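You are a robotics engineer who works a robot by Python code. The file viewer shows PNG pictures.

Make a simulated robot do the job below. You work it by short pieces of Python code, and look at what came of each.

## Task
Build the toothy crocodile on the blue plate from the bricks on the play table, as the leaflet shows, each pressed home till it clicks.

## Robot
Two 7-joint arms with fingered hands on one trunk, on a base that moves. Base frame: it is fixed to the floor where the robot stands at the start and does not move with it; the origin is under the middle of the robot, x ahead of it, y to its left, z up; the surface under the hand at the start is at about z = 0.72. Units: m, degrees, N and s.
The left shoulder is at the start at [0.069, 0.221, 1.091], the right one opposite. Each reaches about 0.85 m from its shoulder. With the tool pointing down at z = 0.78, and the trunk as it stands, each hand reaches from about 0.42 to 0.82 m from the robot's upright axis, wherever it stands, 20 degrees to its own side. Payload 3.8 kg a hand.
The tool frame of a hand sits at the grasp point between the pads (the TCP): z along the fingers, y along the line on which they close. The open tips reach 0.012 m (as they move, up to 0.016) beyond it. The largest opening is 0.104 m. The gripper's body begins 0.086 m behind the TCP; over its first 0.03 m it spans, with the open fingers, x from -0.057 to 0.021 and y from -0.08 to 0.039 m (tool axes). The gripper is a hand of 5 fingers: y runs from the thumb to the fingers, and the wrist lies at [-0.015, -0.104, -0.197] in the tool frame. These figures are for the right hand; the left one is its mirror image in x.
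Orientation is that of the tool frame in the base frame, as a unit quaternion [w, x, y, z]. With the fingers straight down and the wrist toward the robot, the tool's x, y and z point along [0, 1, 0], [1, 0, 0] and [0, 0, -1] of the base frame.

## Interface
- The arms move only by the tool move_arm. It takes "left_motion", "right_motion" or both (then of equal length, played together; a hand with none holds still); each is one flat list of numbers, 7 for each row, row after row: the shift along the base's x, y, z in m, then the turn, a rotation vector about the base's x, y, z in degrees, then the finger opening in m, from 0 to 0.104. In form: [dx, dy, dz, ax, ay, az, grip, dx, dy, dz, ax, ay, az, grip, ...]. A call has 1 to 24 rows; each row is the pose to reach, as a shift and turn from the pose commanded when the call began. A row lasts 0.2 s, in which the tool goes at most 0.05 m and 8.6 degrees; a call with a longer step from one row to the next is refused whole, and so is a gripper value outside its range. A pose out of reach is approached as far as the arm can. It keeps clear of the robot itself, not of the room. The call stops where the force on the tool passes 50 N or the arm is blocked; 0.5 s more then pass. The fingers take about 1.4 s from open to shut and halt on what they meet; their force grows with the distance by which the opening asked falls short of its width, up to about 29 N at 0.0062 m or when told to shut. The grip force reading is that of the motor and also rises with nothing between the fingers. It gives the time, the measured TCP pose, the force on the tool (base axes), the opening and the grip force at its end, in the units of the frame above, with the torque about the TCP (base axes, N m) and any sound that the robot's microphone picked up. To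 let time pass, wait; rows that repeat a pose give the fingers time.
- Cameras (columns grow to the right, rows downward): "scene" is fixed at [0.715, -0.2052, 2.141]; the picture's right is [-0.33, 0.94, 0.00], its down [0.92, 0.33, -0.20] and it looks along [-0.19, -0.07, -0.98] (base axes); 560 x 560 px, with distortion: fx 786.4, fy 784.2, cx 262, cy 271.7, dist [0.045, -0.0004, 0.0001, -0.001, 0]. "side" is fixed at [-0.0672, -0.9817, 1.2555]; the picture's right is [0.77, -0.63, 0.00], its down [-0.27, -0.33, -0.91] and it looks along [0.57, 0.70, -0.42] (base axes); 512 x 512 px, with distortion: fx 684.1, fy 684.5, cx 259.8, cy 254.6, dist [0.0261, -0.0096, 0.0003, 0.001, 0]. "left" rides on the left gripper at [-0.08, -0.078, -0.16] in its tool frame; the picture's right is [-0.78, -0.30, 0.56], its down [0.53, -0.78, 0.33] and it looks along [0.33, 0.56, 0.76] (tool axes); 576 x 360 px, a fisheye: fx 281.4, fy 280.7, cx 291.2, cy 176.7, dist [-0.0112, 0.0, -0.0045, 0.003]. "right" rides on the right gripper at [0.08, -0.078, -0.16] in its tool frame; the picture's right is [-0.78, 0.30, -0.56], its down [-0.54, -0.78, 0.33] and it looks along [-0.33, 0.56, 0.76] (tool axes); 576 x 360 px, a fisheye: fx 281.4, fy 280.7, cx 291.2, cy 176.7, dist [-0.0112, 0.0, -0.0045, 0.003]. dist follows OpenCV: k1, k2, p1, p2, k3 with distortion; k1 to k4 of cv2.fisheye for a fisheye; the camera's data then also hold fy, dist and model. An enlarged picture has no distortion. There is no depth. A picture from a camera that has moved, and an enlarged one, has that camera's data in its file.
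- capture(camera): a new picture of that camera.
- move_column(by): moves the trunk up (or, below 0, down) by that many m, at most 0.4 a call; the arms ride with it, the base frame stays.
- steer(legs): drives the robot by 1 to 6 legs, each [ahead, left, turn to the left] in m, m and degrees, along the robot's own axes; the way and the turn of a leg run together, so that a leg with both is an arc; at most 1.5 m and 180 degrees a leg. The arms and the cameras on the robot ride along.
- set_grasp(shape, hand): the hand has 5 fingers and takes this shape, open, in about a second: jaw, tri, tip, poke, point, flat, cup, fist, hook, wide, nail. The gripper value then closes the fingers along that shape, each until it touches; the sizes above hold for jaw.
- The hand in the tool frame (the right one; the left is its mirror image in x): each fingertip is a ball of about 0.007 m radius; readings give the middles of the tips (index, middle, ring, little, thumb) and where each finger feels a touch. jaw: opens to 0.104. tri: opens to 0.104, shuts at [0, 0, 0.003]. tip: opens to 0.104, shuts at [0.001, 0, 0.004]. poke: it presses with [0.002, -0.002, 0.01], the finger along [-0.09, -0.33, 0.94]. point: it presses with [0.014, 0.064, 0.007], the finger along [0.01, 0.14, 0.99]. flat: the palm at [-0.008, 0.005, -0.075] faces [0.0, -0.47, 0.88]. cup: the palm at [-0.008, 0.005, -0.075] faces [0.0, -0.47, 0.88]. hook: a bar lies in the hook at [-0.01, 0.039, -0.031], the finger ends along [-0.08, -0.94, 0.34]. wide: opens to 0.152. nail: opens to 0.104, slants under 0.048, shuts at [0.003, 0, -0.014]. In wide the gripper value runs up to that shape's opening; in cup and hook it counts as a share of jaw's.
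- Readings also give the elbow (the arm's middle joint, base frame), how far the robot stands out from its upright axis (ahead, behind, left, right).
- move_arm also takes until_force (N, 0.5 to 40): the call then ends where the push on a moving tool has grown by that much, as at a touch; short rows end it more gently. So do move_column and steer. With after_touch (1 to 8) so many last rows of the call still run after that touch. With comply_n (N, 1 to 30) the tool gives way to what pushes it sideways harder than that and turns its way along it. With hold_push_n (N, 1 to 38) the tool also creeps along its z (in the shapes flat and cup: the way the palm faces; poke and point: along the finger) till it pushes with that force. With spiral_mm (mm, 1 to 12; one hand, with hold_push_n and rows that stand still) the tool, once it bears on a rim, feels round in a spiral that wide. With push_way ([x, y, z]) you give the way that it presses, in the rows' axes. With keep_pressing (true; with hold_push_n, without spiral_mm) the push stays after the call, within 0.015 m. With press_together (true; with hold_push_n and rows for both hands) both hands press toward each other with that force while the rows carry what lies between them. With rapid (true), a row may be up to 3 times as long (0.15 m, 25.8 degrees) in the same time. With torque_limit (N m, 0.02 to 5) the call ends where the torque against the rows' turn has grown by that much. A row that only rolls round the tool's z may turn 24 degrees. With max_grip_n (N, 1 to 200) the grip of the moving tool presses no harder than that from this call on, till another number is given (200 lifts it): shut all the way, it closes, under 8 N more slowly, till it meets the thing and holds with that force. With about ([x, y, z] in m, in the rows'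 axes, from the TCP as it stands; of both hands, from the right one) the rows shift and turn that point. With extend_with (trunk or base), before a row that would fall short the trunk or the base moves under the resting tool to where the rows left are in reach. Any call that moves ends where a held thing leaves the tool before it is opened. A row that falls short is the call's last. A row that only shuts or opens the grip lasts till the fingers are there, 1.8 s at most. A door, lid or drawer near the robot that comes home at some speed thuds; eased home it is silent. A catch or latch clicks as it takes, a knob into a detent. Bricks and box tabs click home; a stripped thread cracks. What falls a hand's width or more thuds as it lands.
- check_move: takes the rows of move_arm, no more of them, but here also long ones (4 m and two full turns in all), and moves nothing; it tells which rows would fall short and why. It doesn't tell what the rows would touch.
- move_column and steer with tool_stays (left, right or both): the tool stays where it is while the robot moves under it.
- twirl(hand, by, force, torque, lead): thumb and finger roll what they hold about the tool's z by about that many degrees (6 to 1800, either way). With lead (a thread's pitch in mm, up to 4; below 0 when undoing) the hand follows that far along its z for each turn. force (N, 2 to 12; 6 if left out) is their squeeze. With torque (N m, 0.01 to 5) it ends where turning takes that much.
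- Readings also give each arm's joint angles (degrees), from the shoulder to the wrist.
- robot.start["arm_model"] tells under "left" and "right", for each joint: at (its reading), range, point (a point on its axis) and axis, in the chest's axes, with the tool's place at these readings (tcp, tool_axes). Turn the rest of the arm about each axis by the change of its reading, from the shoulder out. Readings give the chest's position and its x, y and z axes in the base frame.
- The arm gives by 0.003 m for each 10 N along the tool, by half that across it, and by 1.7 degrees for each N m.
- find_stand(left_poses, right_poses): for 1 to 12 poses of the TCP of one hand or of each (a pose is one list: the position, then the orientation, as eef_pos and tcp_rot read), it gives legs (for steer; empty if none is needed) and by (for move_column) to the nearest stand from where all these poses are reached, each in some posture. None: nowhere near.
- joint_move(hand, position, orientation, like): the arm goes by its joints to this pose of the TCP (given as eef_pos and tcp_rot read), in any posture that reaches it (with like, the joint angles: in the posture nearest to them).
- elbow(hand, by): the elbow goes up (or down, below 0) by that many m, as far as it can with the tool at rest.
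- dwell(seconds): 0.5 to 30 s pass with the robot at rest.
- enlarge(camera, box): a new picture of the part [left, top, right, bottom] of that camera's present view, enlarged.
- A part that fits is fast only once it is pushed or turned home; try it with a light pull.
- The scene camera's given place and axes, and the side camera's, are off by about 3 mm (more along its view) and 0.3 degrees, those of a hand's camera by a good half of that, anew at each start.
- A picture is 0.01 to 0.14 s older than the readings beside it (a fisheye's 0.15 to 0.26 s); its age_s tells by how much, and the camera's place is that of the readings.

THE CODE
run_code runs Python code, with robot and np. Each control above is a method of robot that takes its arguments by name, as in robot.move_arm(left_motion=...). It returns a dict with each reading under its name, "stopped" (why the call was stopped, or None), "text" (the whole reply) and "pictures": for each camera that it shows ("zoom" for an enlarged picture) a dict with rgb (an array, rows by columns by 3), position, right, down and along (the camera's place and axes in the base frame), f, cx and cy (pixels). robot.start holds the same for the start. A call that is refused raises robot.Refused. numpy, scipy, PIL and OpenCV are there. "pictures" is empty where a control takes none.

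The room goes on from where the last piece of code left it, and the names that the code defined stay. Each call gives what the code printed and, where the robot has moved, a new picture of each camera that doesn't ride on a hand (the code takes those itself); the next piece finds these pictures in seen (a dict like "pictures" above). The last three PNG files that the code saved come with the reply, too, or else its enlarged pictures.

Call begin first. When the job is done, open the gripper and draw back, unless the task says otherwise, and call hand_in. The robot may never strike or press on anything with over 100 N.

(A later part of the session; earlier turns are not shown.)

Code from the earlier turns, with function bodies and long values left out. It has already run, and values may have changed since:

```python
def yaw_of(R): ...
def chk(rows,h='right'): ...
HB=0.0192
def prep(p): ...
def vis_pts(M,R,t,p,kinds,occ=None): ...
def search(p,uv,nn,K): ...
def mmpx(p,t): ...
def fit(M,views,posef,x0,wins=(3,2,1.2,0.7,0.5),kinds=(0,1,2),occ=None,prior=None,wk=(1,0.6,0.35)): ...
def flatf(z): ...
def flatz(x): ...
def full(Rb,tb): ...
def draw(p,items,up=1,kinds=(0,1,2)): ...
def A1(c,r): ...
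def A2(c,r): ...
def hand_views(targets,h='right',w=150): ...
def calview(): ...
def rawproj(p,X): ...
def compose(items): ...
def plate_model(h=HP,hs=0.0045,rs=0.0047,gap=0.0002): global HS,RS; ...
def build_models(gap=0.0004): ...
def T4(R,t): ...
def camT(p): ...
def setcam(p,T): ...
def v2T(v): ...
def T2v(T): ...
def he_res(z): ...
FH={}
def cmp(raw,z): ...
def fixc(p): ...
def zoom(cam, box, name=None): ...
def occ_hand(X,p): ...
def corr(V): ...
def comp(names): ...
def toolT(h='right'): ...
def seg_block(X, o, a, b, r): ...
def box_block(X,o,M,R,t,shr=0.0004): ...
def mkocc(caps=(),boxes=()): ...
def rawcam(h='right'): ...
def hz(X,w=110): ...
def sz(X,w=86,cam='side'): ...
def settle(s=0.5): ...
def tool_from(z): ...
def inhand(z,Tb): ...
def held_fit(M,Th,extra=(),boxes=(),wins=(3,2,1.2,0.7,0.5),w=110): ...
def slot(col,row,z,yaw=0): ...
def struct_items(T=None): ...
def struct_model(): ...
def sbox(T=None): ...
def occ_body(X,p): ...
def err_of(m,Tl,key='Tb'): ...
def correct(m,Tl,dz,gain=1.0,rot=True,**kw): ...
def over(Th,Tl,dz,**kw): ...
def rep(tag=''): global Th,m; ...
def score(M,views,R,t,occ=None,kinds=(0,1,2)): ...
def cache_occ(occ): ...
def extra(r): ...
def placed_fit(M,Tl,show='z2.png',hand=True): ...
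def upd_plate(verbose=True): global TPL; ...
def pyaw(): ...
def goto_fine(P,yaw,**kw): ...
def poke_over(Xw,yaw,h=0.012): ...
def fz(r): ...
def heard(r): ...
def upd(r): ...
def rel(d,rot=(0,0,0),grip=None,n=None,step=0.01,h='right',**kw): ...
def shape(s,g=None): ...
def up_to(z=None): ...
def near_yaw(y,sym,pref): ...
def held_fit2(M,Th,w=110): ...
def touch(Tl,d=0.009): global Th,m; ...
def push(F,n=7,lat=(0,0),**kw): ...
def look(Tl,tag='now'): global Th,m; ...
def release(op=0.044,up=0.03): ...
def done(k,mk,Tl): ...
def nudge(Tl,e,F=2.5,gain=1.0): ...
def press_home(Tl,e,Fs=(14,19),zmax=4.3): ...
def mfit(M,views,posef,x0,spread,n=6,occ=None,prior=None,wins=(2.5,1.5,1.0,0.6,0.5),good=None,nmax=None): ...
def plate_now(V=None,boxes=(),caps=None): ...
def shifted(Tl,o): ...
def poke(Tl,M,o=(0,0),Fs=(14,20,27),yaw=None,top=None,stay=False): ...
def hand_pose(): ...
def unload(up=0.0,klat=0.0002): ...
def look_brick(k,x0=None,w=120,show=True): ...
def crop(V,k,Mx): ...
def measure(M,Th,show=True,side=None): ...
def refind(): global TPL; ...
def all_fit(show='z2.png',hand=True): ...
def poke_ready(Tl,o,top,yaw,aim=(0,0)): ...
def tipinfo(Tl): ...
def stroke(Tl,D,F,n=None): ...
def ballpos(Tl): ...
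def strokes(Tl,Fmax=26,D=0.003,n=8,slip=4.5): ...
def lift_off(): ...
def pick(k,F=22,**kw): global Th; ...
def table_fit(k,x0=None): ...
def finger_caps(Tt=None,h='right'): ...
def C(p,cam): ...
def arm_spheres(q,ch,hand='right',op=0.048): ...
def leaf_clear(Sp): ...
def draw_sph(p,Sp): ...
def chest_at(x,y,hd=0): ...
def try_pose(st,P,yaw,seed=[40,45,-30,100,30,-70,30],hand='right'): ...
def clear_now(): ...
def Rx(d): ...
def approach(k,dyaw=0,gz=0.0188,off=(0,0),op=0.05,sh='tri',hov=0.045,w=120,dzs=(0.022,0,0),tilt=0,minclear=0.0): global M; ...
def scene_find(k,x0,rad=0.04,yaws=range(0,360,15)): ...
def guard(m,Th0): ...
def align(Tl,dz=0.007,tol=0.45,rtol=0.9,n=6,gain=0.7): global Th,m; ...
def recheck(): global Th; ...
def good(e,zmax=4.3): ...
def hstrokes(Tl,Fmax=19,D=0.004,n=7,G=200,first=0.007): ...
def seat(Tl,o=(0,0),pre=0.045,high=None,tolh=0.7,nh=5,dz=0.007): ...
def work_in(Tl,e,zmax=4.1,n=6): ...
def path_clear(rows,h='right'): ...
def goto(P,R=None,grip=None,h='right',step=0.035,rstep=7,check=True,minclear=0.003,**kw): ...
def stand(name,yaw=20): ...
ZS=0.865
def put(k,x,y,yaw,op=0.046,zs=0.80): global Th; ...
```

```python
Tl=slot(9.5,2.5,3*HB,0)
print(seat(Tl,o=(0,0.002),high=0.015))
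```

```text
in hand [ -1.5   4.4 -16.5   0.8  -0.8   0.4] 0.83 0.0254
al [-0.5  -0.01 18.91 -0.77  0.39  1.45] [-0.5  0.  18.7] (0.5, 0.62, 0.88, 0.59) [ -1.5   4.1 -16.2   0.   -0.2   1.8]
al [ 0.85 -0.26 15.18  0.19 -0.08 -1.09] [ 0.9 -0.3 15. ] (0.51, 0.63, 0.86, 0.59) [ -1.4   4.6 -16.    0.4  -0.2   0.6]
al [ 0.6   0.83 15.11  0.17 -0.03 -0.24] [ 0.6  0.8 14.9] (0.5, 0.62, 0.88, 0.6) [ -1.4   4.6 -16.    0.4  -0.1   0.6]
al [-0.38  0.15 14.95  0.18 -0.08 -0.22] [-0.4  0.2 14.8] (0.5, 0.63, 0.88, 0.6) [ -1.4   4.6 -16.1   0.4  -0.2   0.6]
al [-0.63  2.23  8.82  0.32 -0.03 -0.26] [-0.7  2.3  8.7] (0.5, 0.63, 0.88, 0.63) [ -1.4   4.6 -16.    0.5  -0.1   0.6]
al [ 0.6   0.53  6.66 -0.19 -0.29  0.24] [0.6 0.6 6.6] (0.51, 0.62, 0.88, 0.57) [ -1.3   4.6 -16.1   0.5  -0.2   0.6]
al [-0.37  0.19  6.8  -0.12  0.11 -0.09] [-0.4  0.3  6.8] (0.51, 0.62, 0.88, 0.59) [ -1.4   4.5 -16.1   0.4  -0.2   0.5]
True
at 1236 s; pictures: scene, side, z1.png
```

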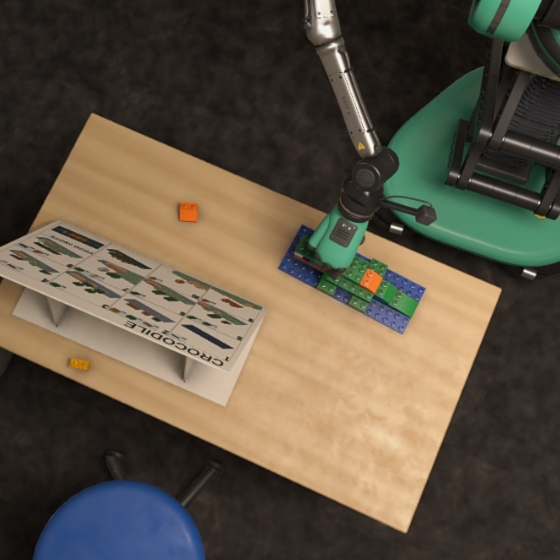

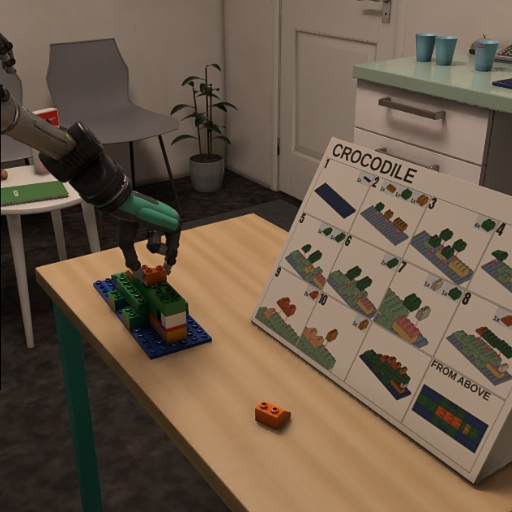

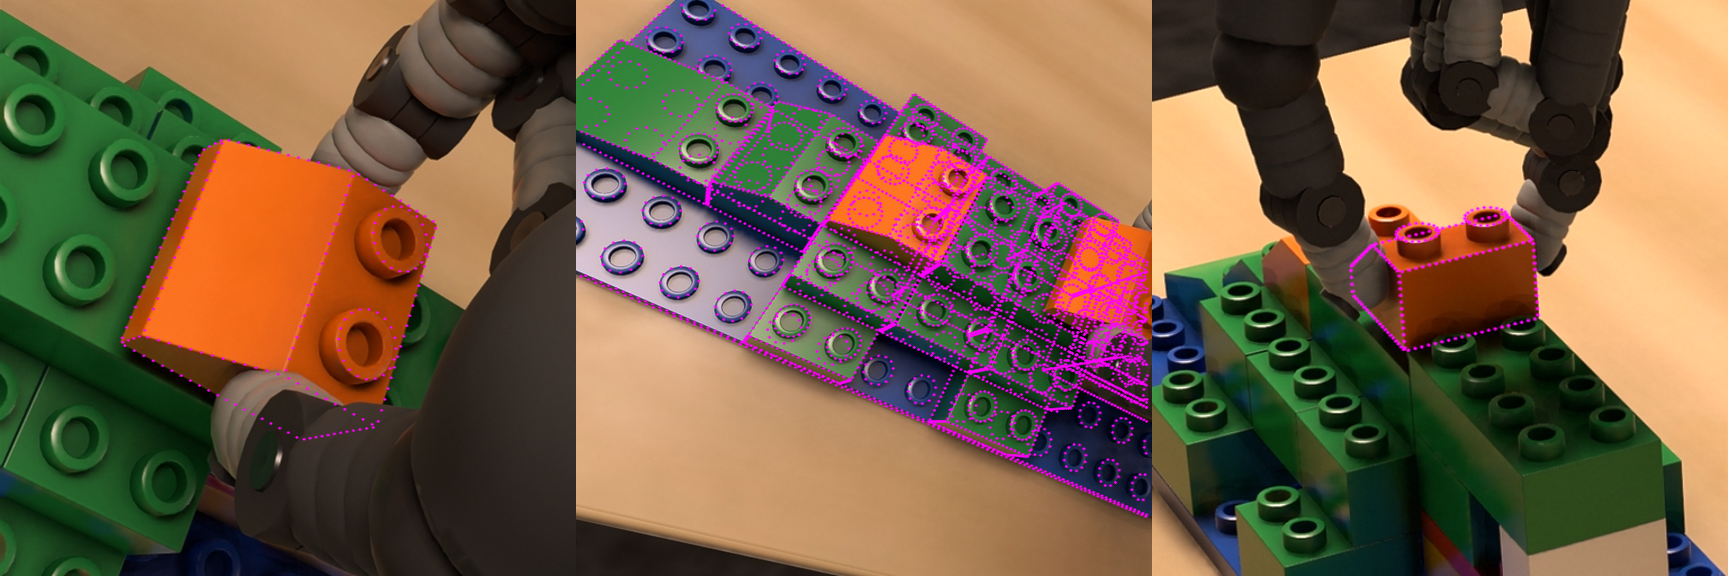

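```python
e=touch(Tl); ok=work_in(Tl,e); print(ok)
```

```text
touch [-0.05  0.17  3.67  1.65 -0.08  0.22] (0.52, 0.61, 0.89, 0.61) [1.4, 0.0, 1.0]
True
at 1239 s; pictures: scene, side, z1.png
```

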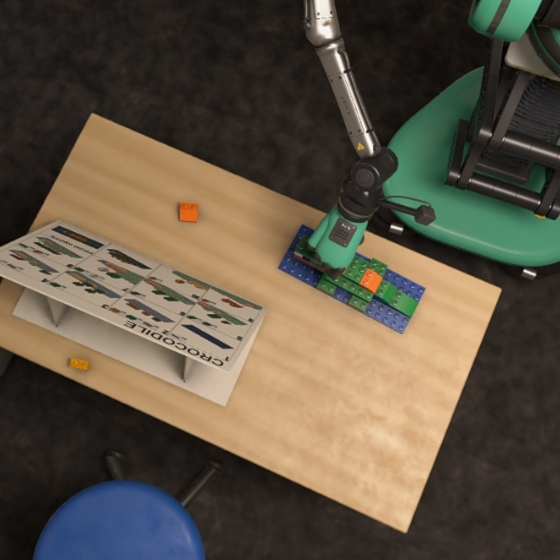

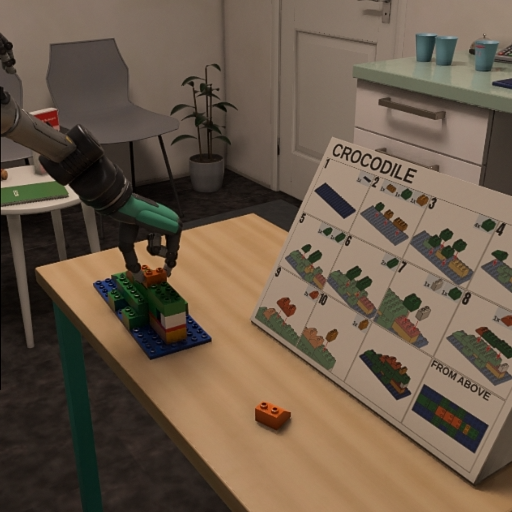

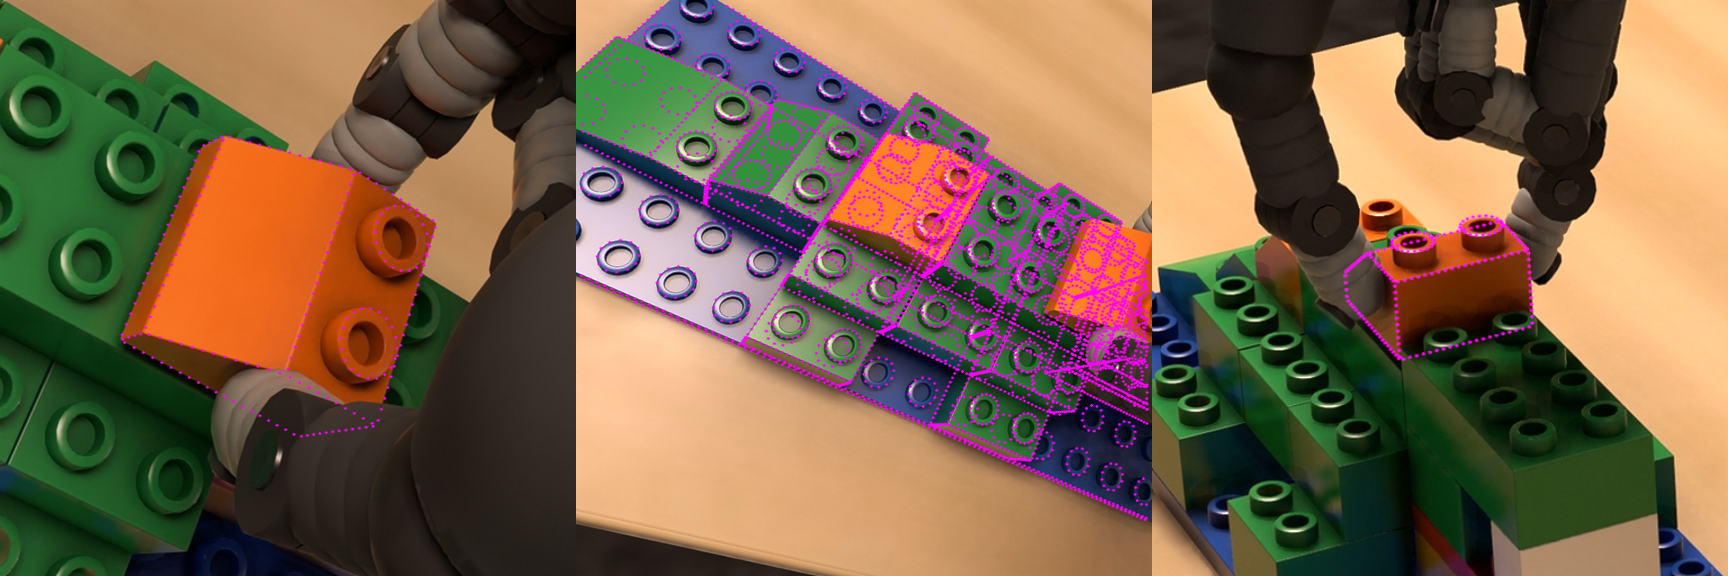

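```python
c=hstrokes(Tl,Fmax=18,G=24,D=0.0035); print(c)
if c:
    release(op=0.044); done('osB','s22',Tl)
```

```text
stroke [-3.2, 0.2, 9.9] [0.03, 0.01, 0.14]
now [-0.2   0.37  2.23  2.58  0.74 -0.61] (0.18, 0.61, 0.89, 0.32) [ -1.3   4.9 -14.7   3.    0.8   2.8]
HEARD click
stroke [-3.4, -1.5, 13.8] [0.01, 0.05, 0.15]
now [ 0.08  0.11  0.17  0.35  0.07 -0.53] (0.49, 0.61, 0.86, 0.59) [ -1.2   4.5 -14.8   0.9   0.2   2.7]
True
   unload [-4.1 -2.1 13.8] 0.2 [0.3861, -0.1833, 0.7989]
   unload [1.  0.1 3. ] 0.19 [0.3839, -0.1844, 0.7998]
   unload [0.2 1.  0.9] 0.06 [0.383, -0.1823, 0.8011]
plate [ 386.65 -145.14   -6.68] [-0.79  1.6  -0.88] {'n': 4041, 'inl': 0.45, 'med': 0.279, 'score': 0.14}
placed osB [-0.29  0.18  1.29  3.02  0.16 -0.34] {'n': 170, 'inl': 0.54, 'med': 0.241, 'score': 0.25}
at 1251 s; pictures: scene, side, z1.png, z2.png
```

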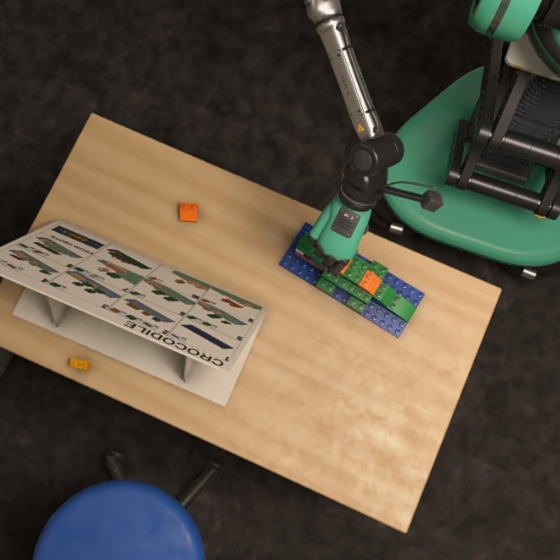

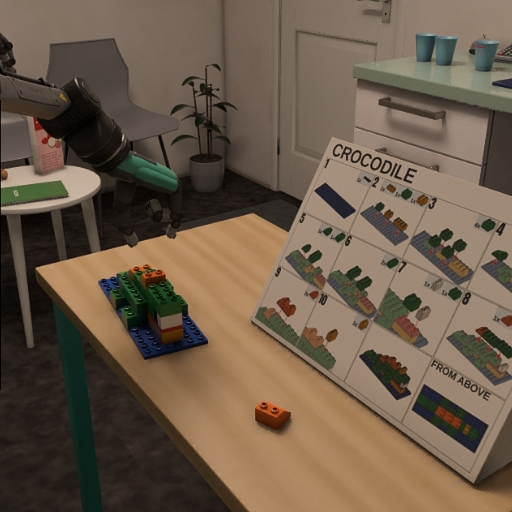

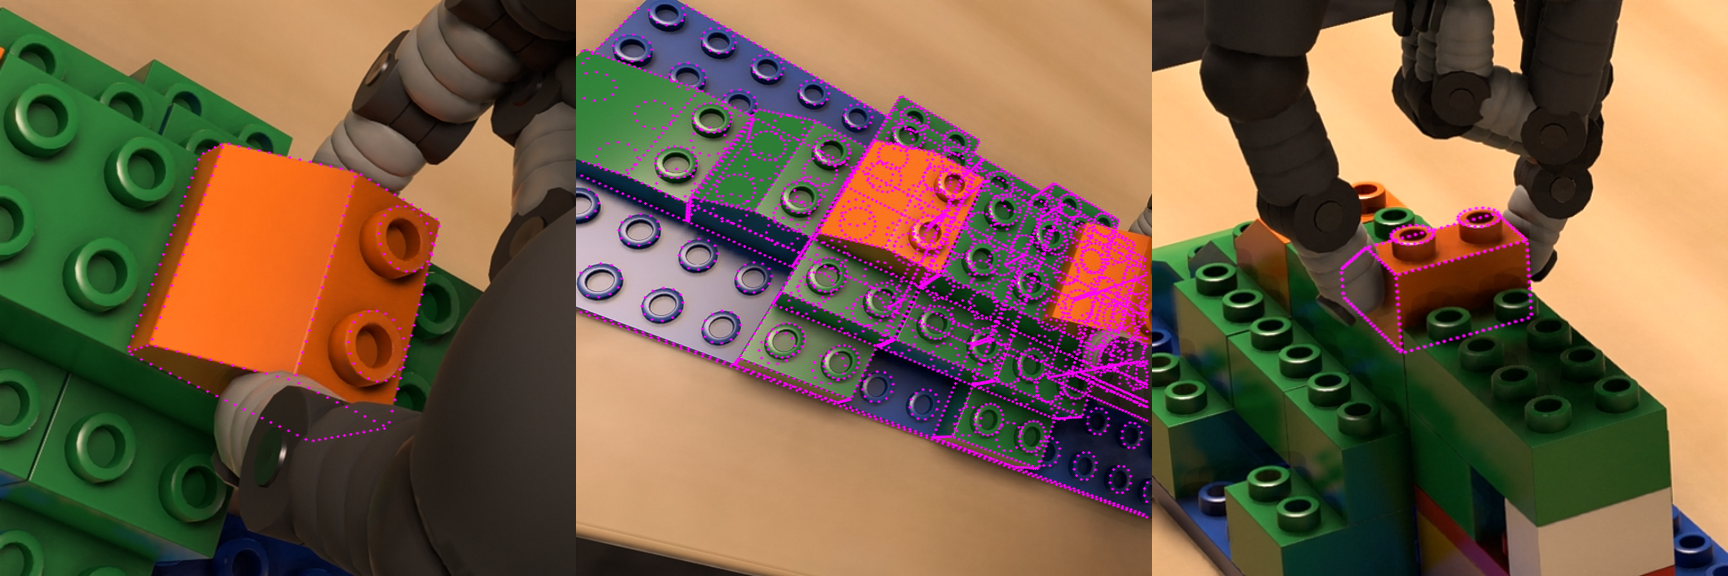

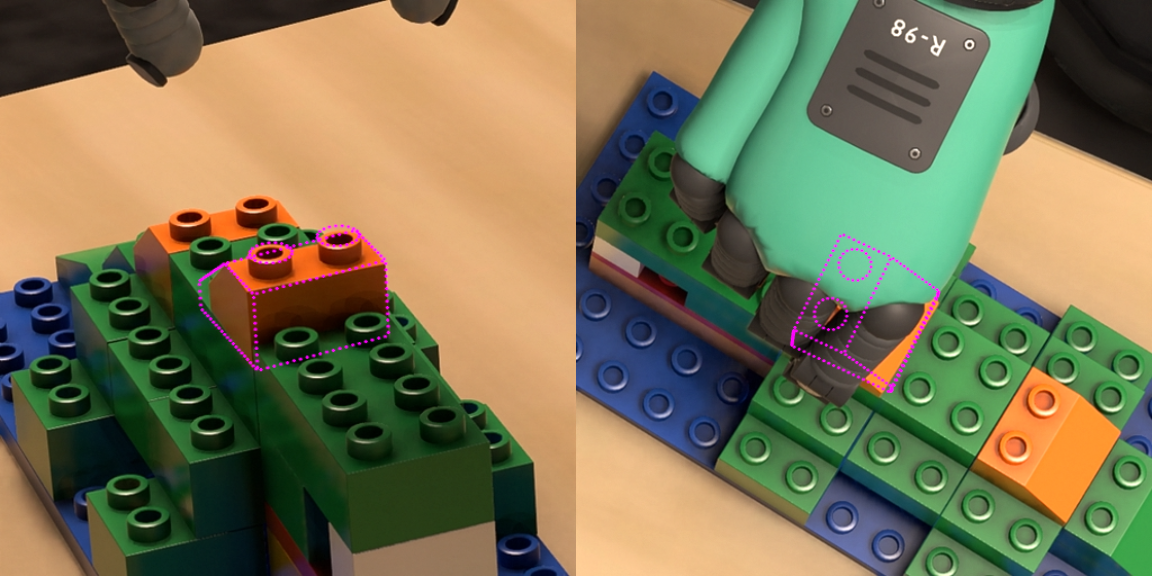

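```python
goto((0.37,-0.39,ZS),-30); settle()
refind(); all_fit()
```

```text
rect 0.39092149597934556 -0.1465860792792708 255.88018798828125 95.81346893310547 -12.72435474395752
plate [ 390.49 -146.29  -12.71] [-0.43  0.3   0.01] {'n': 9651, 'inl': 0.78, 'med': 0.135, 'score': 0.63}
y24 [-0.12 -0.51  0.31  0.02  0.28  0.06] {'n': 464, 'inl': 0.98, 'med': 0.053, 'score': 0.78}
g22d [0.27 0.23 1.94 0.37 3.13 0.12] {'n': 184, 'inl': 0.92, 'med': 0.046, 'score': 0.65}
y22 [ 0.24 -0.18 -0.52 -2.59  1.59  0.1 ] {'n': 93, 'inl': 0.88, 'med': 0.044, 'score': 0.85}
g22e [ 0.08 -0.32  0.11  0.03 -0.21  0.09] {'n': 406, 'inl': 0.87, 'med': 0.065, 'score': 0.76}
g22f [ 0.2  -0.2   0.02 -0.09 -0.39  0.12] {'n': 433, 'inl': 0.83, 'med': 0.058, 'score': 0.75}
g22c [-0.17  0.23 -0.24 -0.    0.12  0.07] {'n': 625, 'inl': 0.83, 'med': 0.082, 'score': 0.65}
g22a [-0.   -0.02  0.   -0.57 -0.08 -0.04] {'n': 476, 'inl': 0.84, 'med': 0.091, 'score': 0.71}
gs23 [-0.04  0.18 -0.03  0.04  0.25 -0.02] {'n': 422, 'inl': 0.9, 'med': 0.059, 'score': 0.72}
red [-0.   -0.22  0.43  0.43 -0.07  0.02] {'n': 481, 'inl': 0.92, 'med': 0.069, 'score': 0.78}
gs22 [-0.21 -0.08  0.06 -0.41  0.86 -0.23] {'n': 407, 'inl': 0.71, 'med': 0.101, 'score': 0.71}
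g24d [-0.09  0.11 -0.    0.24  0.12  0.29] {'n': 1003, 'inl': 0.89, 'med': 0.081, 'score': 0.69}
g24a [ 0.31  0.07  0.09  0.17 -0.3  -0.07] {'n': 876, 'inl': 0.91, 'med': 0.077, 'score': 0.68}
g24c [-0.19 -0.03 -0.12  0.04  0.92  0.1 ] {'n': 892, 'inl': 0.86, 'med': 0.078, 'score': 0.71}
w21 [-0.09 -0.2   0.3   0.49  0.28  0.49] {'n': 276, 'inl': 0.88, 'med': 0.058, 'score': 0.79}
g22b [-0.1  -0.39  0.75 -0.04  0.18 -0.29] {'n': 298, 'inl': 0.92, 'med': 0.042, 'score': 0.57}
g24e [ 0.02  0.07  0.26 -0.08  0.15  0.04] {'n': 1064, 'inl': 0.85, 'med': 0.057, 'score': 0.76}
g24b [ 0.06 -0.2   0.23  0.2  -0.13 -0.  ] {'n': 1581, 'inl': 0.81, 'med': 0.142, 'score': 0.61}
osC [ 0.11  0.15  0.15 -0.13 -0.07  0.13] {'n': 689, 'inl': 0.91, 'med': 0.067, 'score': 0.75}
osB [ 0.11  0.4   0.24  0.31  0.07 -0.39] {'n': 764, 'inl': 0.8, 'med': 0.071, 'score': 0.75}
at 1254 s; pictures: scene, side, z2.png
```

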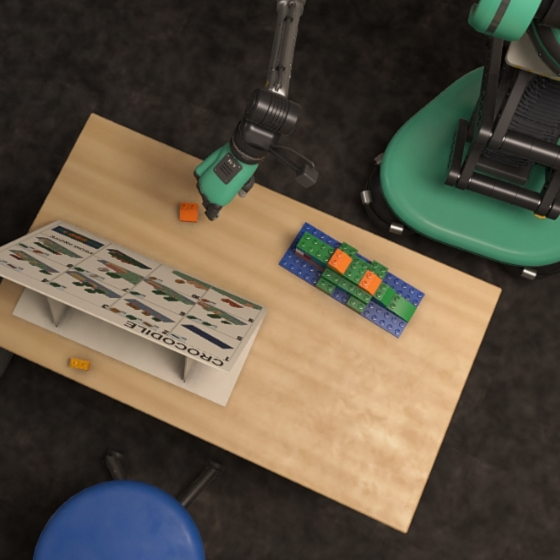

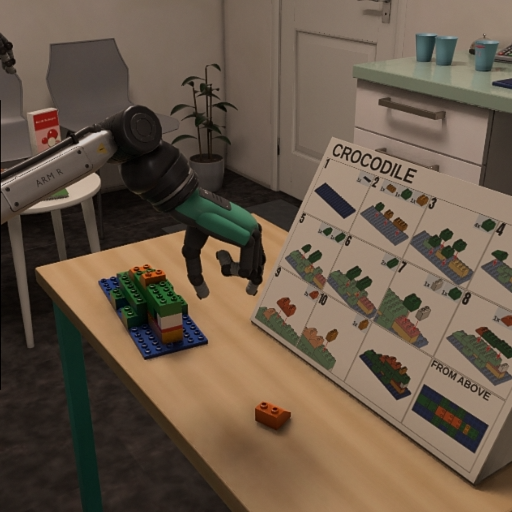

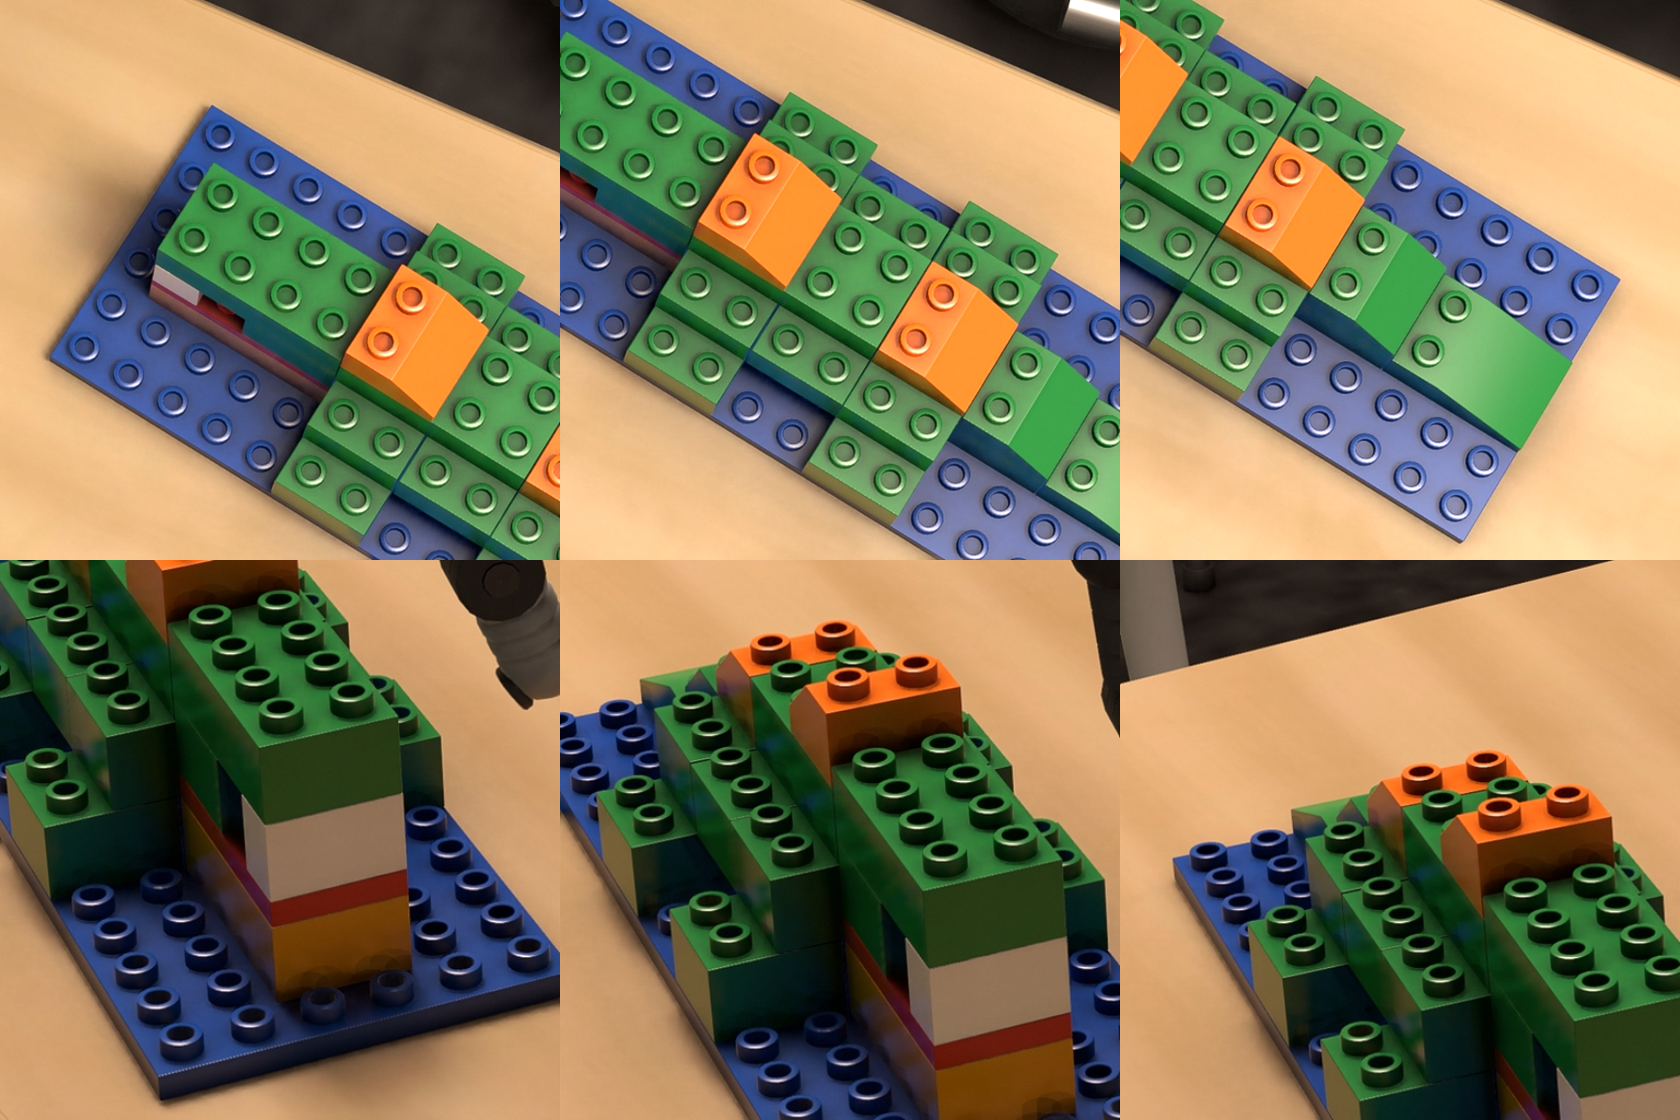

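```python
pick('osA',sh='tip',dyaw=0,gz=0.0175,off=(0,-0.003),op=0.046,F=14)
```

```text
clearance now (0.135, 56) at grip 0.076 57 err 0.0 [-42. 112.  16.  87.  62. -53. 108.]
pick [  0.4  -0.4 -22.2  -0.2   0.2  -0.4] 0.91 0.74
pick [  1.1  -0.5 -20.9  -0.1   0.2   0.1] 0.89 0.71
pick [-1.1  0.6 -0.5 -0.   0.2  0. ] 0.92 0.73
at [  0.2   3.4 -18.8   0.   -0.2   0. ] (0.078, 57)
grip 0.0243 14.1 [-0.8, 0.3, 0.2] [[0.0006, 0.0129, 0.0051], None, None, None, [-0.0002, -0.0175, 0.0035]]
held [ -1.8   3.5 -18.5  -0.2  -0.7   0.4] {'n': 154, 'inl': 0.88, 'med': 0.041, 'score': 0.68}
at 1268 s; pictures: scene, side, z1.png
```

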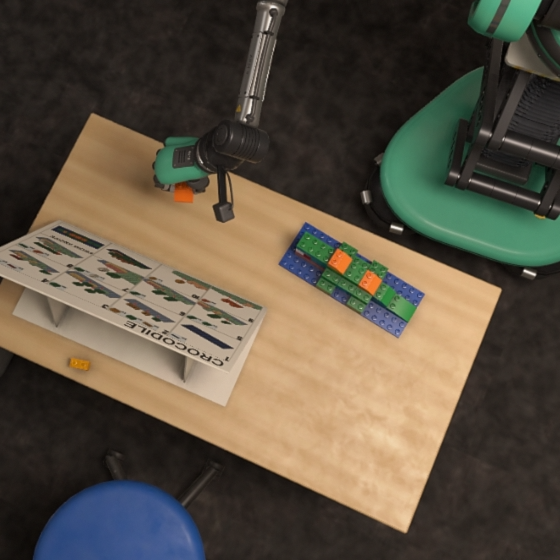

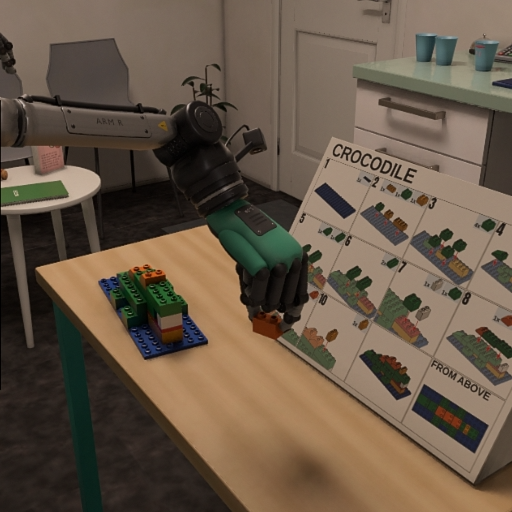

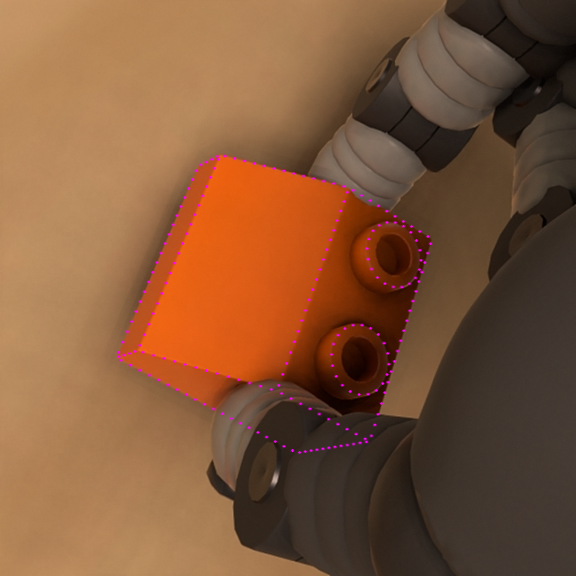

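```python
Tl=slot(7.5,2.5,3*HB,0)
okk=seat(Tl,o=(0,0.0018),high=0.015); print(okk)
```

```text
in hand [ -2.1   3.8 -18.    1.   -0.3   0.5] 0.85 0.0244
al [ 0.29  0.79 22.39 -0.43 -0.13  0.02] [ 0.4  0.7 21.9] (0.48, 0.61, 0.85, 0.55) [ -2.3   4.  -17.4   0.3  -0.1   0.5]
al [-1.26  0.   15.26  0.03  0.23  0.1 ] [-1.2 -0.1 14.9] (0.49, 0.62, 0.87, 0.66) [ -2.3   4.  -17.4   0.4  -0.1   0.6]
al [ 0.55 -0.22 15.42  0.07  0.16  0.07] [ 0.6 -0.3 15.1] (0.49, 0.62, 0.87, 0.64) [ -2.2   3.9 -17.5   0.4  -0.1   0.6]
al [-0.08  1.79  7.8  -0.08  0.16  0.05] [-0.1  1.8  7.6] (0.48, 0.62, 0.88, 0.64) [ -2.2   3.9 -17.5   0.3  -0.1   0.6]
al [-0.74  1.34  7.48  0.1   0.18  0.08] [-0.7  1.3  7.2] (0.48, 0.63, 0.88, 0.63) [ -2.2   4.  -17.5   0.4  -0.1   0.6]
al [ 0.2  -0.22  6.81  0.74 -0.28 -0.17] [ 0.2 -0.2  6.6] (0.48, 0.64, 0.88, 0.61) [ -2.2   4.2 -17.5   1.2  -0.1   0.6]
True
at 1279 s; pictures: scene, side, z1.png
```

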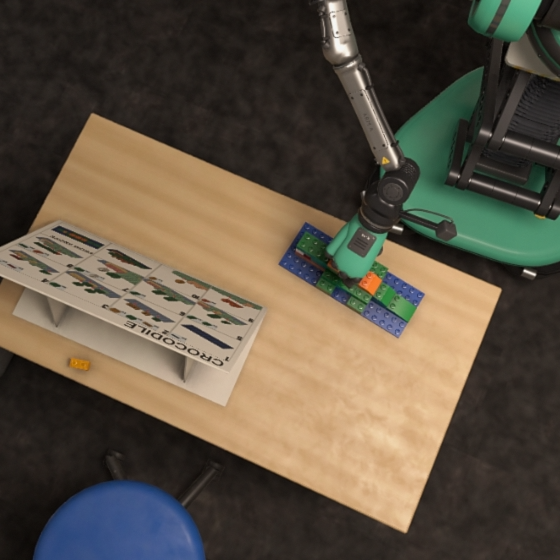

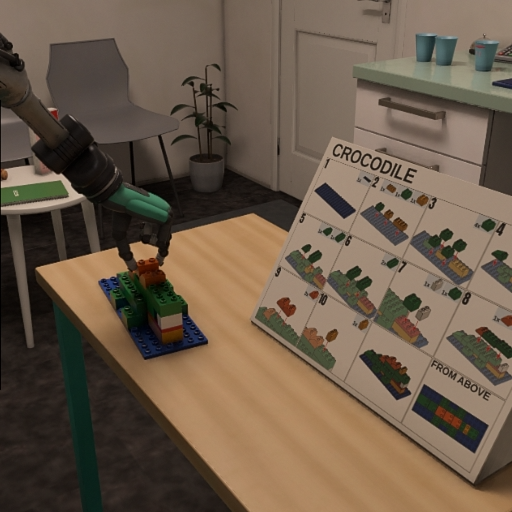

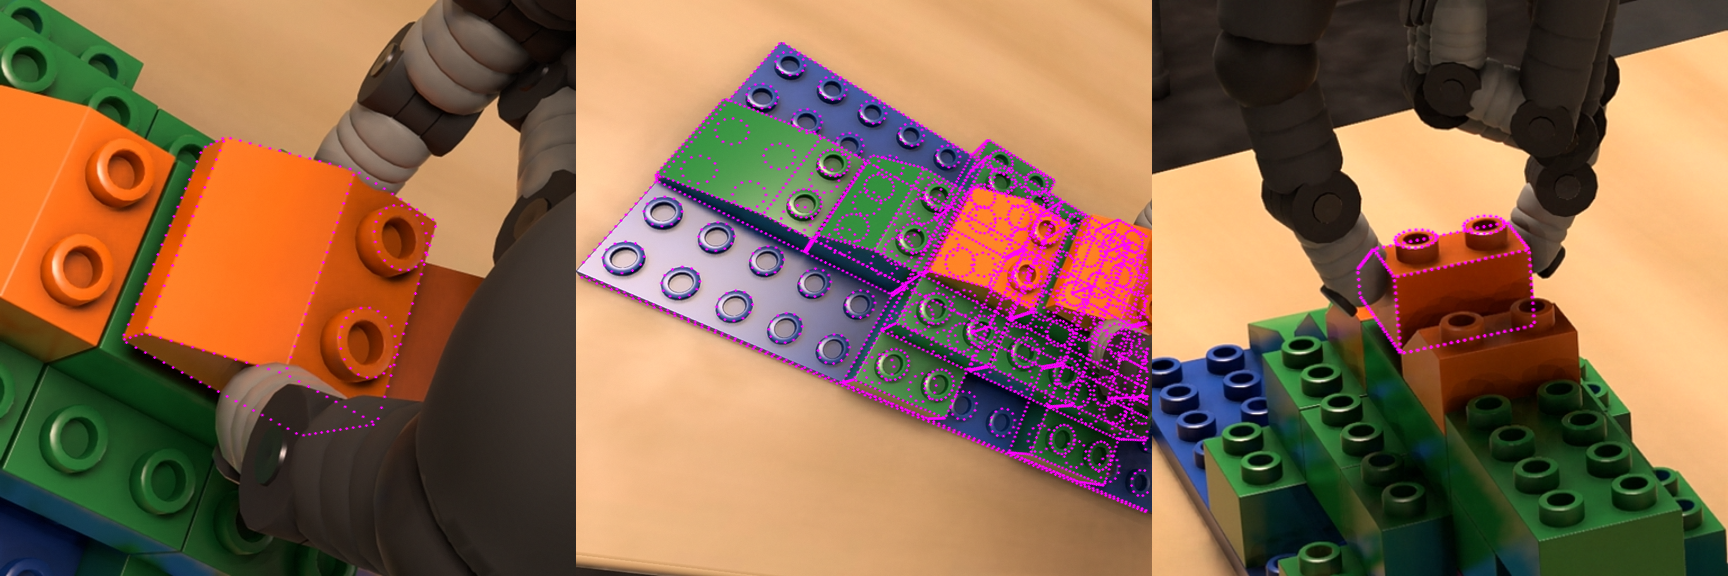

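```python
e=touch(Tl); ok=work_in(Tl,e); print(ok)
```

```text
touch [-0.09  0.17  3.5   0.58  0.16  0.12] (0.48, 0.64, 0.87, 0.64) [1.1, 0.6, 0.2]
True
at 1282 s; pictures: scene, side, z1.png
```

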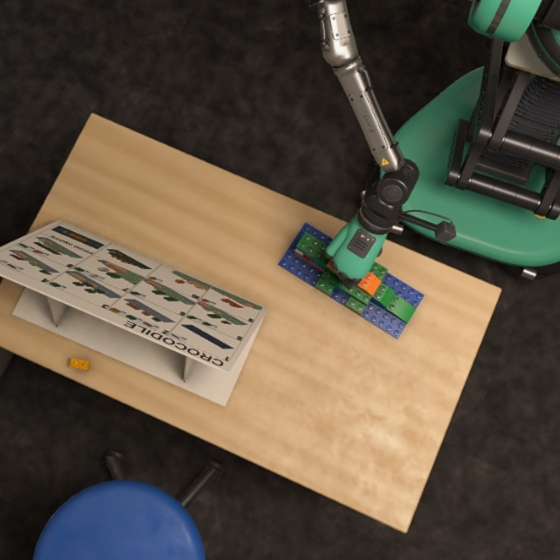

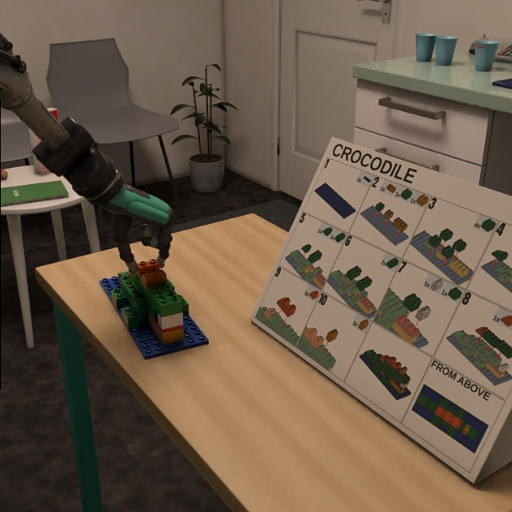

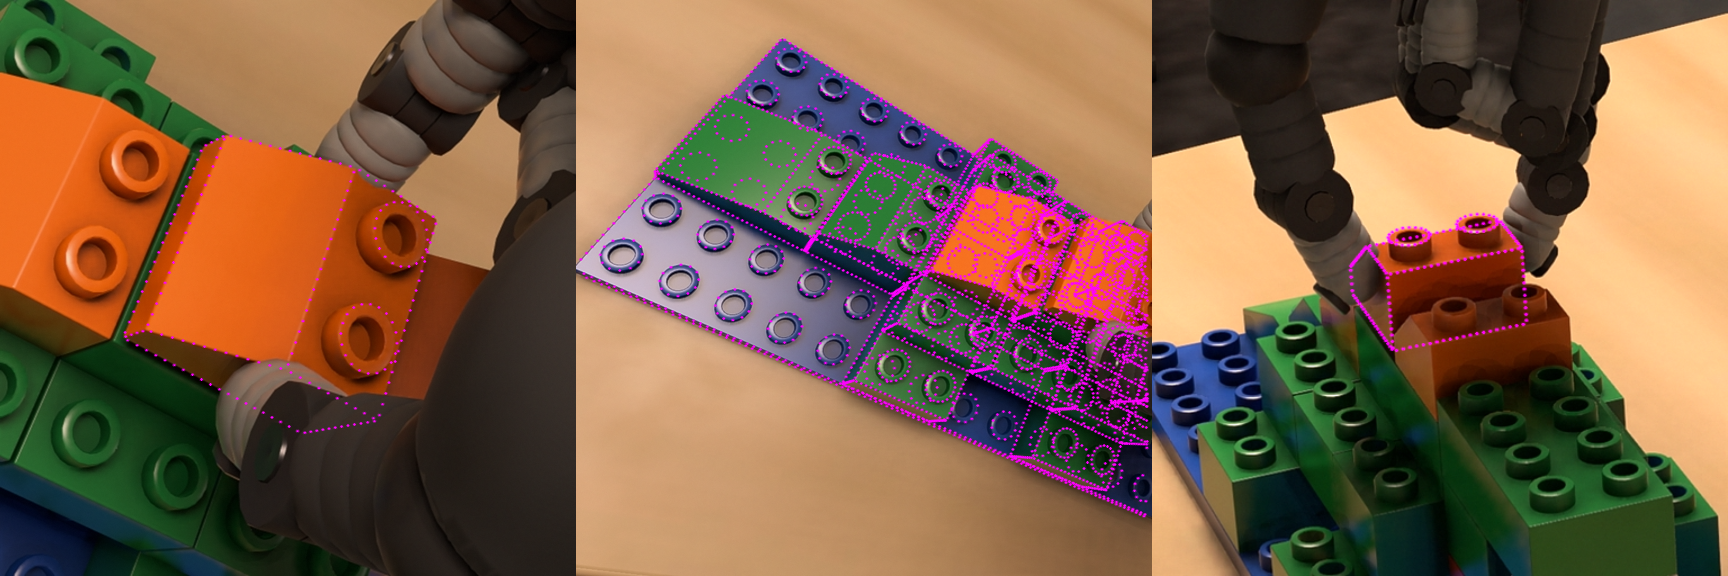

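```python
c=hstrokes(Tl,Fmax=18,G=24,D=0.0035); print(c)
if c:
    release(op=0.044); goto((0.37,-0.36,ZS),0); settle(); refind(); done('osA','s22',Tl); all_fit()
```

```text
stroke [-2.1, 0.5, 9.7] [0.06, 0.07, 0.05]
now [-0.09  0.22  0.78  2.11  0.13  0.05] (0.47, 0.65, 0.87, 0.6) [ -2.1   4.4 -16.6   2.5   0.4   0.5]
HEARD click
stroke [-3.2, -1.5, 14.4] [0.0, 0.11, -0.02]
now [-0.1   0.23  0.34  0.55  0.12  0.04] (0.49, 0.64, 0.88, 0.59) [ -2.2   3.7 -16.3   1.    0.5   0.6]
True
   unload [-4.2 -2.2 14.7] -0.04 [0.3926, -0.1503, 0.8012]
   unload [0.7 1.1 2.6] 0.01 [0.3926, -0.1531, 0.8028]
   unload [ 0.5 -0.3  1. ] 0.03 [0.3924, -0.1532, 0.8029]
rect 0.39159592000865284 -0.14805065188755304 255.85987854003906 95.85546112060547 -13.120402336120605
plate [ 391.33 -147.76  -13.15] [-0.27  0.29 -0.03] {'n': 9463, 'inl': 0.76, 'med': 0.138, 'score': 0.6}
plate [ 391.32 -147.76  -13.15] [-0.  0.  0.] {'n': 9466, 'inl': 0.76, 'med': 0.139, 'score': 0.6}
placed osA [ 0.14  0.28  0.2   0.17  0.03 -0.11] {'n': 325, 'inl': 0.81, 'med': 0.064, 'score': 0.77}
y24 [-0.08 -0.45  0.32  0.09  0.2   0.07] {'n': 463, 'inl': 0.98, 'med': 0.065, 'score': 0.78}
g22d [-0.08  0.24  0.56  0.42  3.88 -0.06] {'n': 188, 'inl': 0.96, 'med': 0.072, 'score': 0.64}
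y22 [ 0.07 -0.16 -1.66 -0.37  0.67 -0.04] {'n': 94, 'inl': 1.0, 'med': 0.015, 'score': 0.99}
g22e [ 0.08 -0.29  0.13 -0.05 -0.21  0.  ] {'n': 405, 'inl': 0.86, 'med': 0.068, 'score': 0.75}
g22f [ 0.25 -0.17 -0.03 -0.11 -0.53  0.05] {'n': 439, 'inl': 0.89, 'med': 0.069, 'score': 0.77}
g22c [-0.1   0.19 -0.22 -0.12 -0.01  0.08] {'n': 606, 'inl': 0.84, 'med': 0.077, 'score': 0.66}
g22a [ 0.02 -0.05  0.02 -0.67 -0.06  0.06] {'n': 475, 'inl': 0.85, 'med': 0.086, 'score': 0.7}
gs23 [-0.05  0.25 -0.04  0.11  0.23 -0.02] {'n': 421, 'inl': 0.88, 'med': 0.048, 'score': 0.71}
red [-0.   -0.35  0.47  0.36 -0.12 -0.01] {'n': 491, 'inl': 0.91, 'med': 0.067, 'score': 0.78}
gs22 [ 0.3   0.68  0.47  1.65 -0.42 -0.1 ] {'n': 392, 'inl': 0.79, 'med': 0.093, 'score': 0.66}
g24d [-0.06  0.1   0.01  0.23 -0.09  0.29] {'n': 933, 'inl': 0.88, 'med': 0.089, 'score': 0.68}
g24a [ 0.32  0.07  0.09  0.18 -0.37 -0.04] {'n': 874, 'inl': 0.89, 'med': 0.085, 'score': 0.67}
g24c [-0.09 -0.07 -0.09 -0.04  0.78 -0.04] {'n': 870, 'inl': 0.89, 'med': 0.074, 'score': 0.73}
w21 [-0.02 -0.02  0.15  0.31  0.31  0.52] {'n': 275, 'inl': 0.88, 'med': 0.056, 'score': 0.77}
g22b [-0.09 -0.39  0.78 -0.18  0.14 -0.3 ] {'n': 303, 'inl': 0.91, 'med': 0.035, 'score': 0.57}
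g24e [-0.    0.14  0.22 -0.21  0.34 -0.05] {'n': 632, 'inl': 0.91, 'med': 0.047, 'score': 0.85}
g24b [ 0.09 -0.13  0.22  0.2  -0.19  0.02] {'n': 1618, 'inl': 0.83, 'med': 0.138, 'score': 0.62}
osC [ 0.08  0.14  0.14 -0.5  -0.01  0.16] {'n': 569, 'inl': 0.94, 'med': 0.058, 'score': 0.81}
osB [ 0.12  0.39  0.26  0.26  0.04 -0.44] {'n': 770, 'inl': 0.82, 'med': 0.079, 'score': 0.76}
osA [ 0.13  0.27  0.25  0.22  0.   -0.14] {'n': 825, 'inl': 0.84, 'med': 0.064, 'score': 0.78}
at 1296 s; pictures: scene, side, z1.png, z2.png
```

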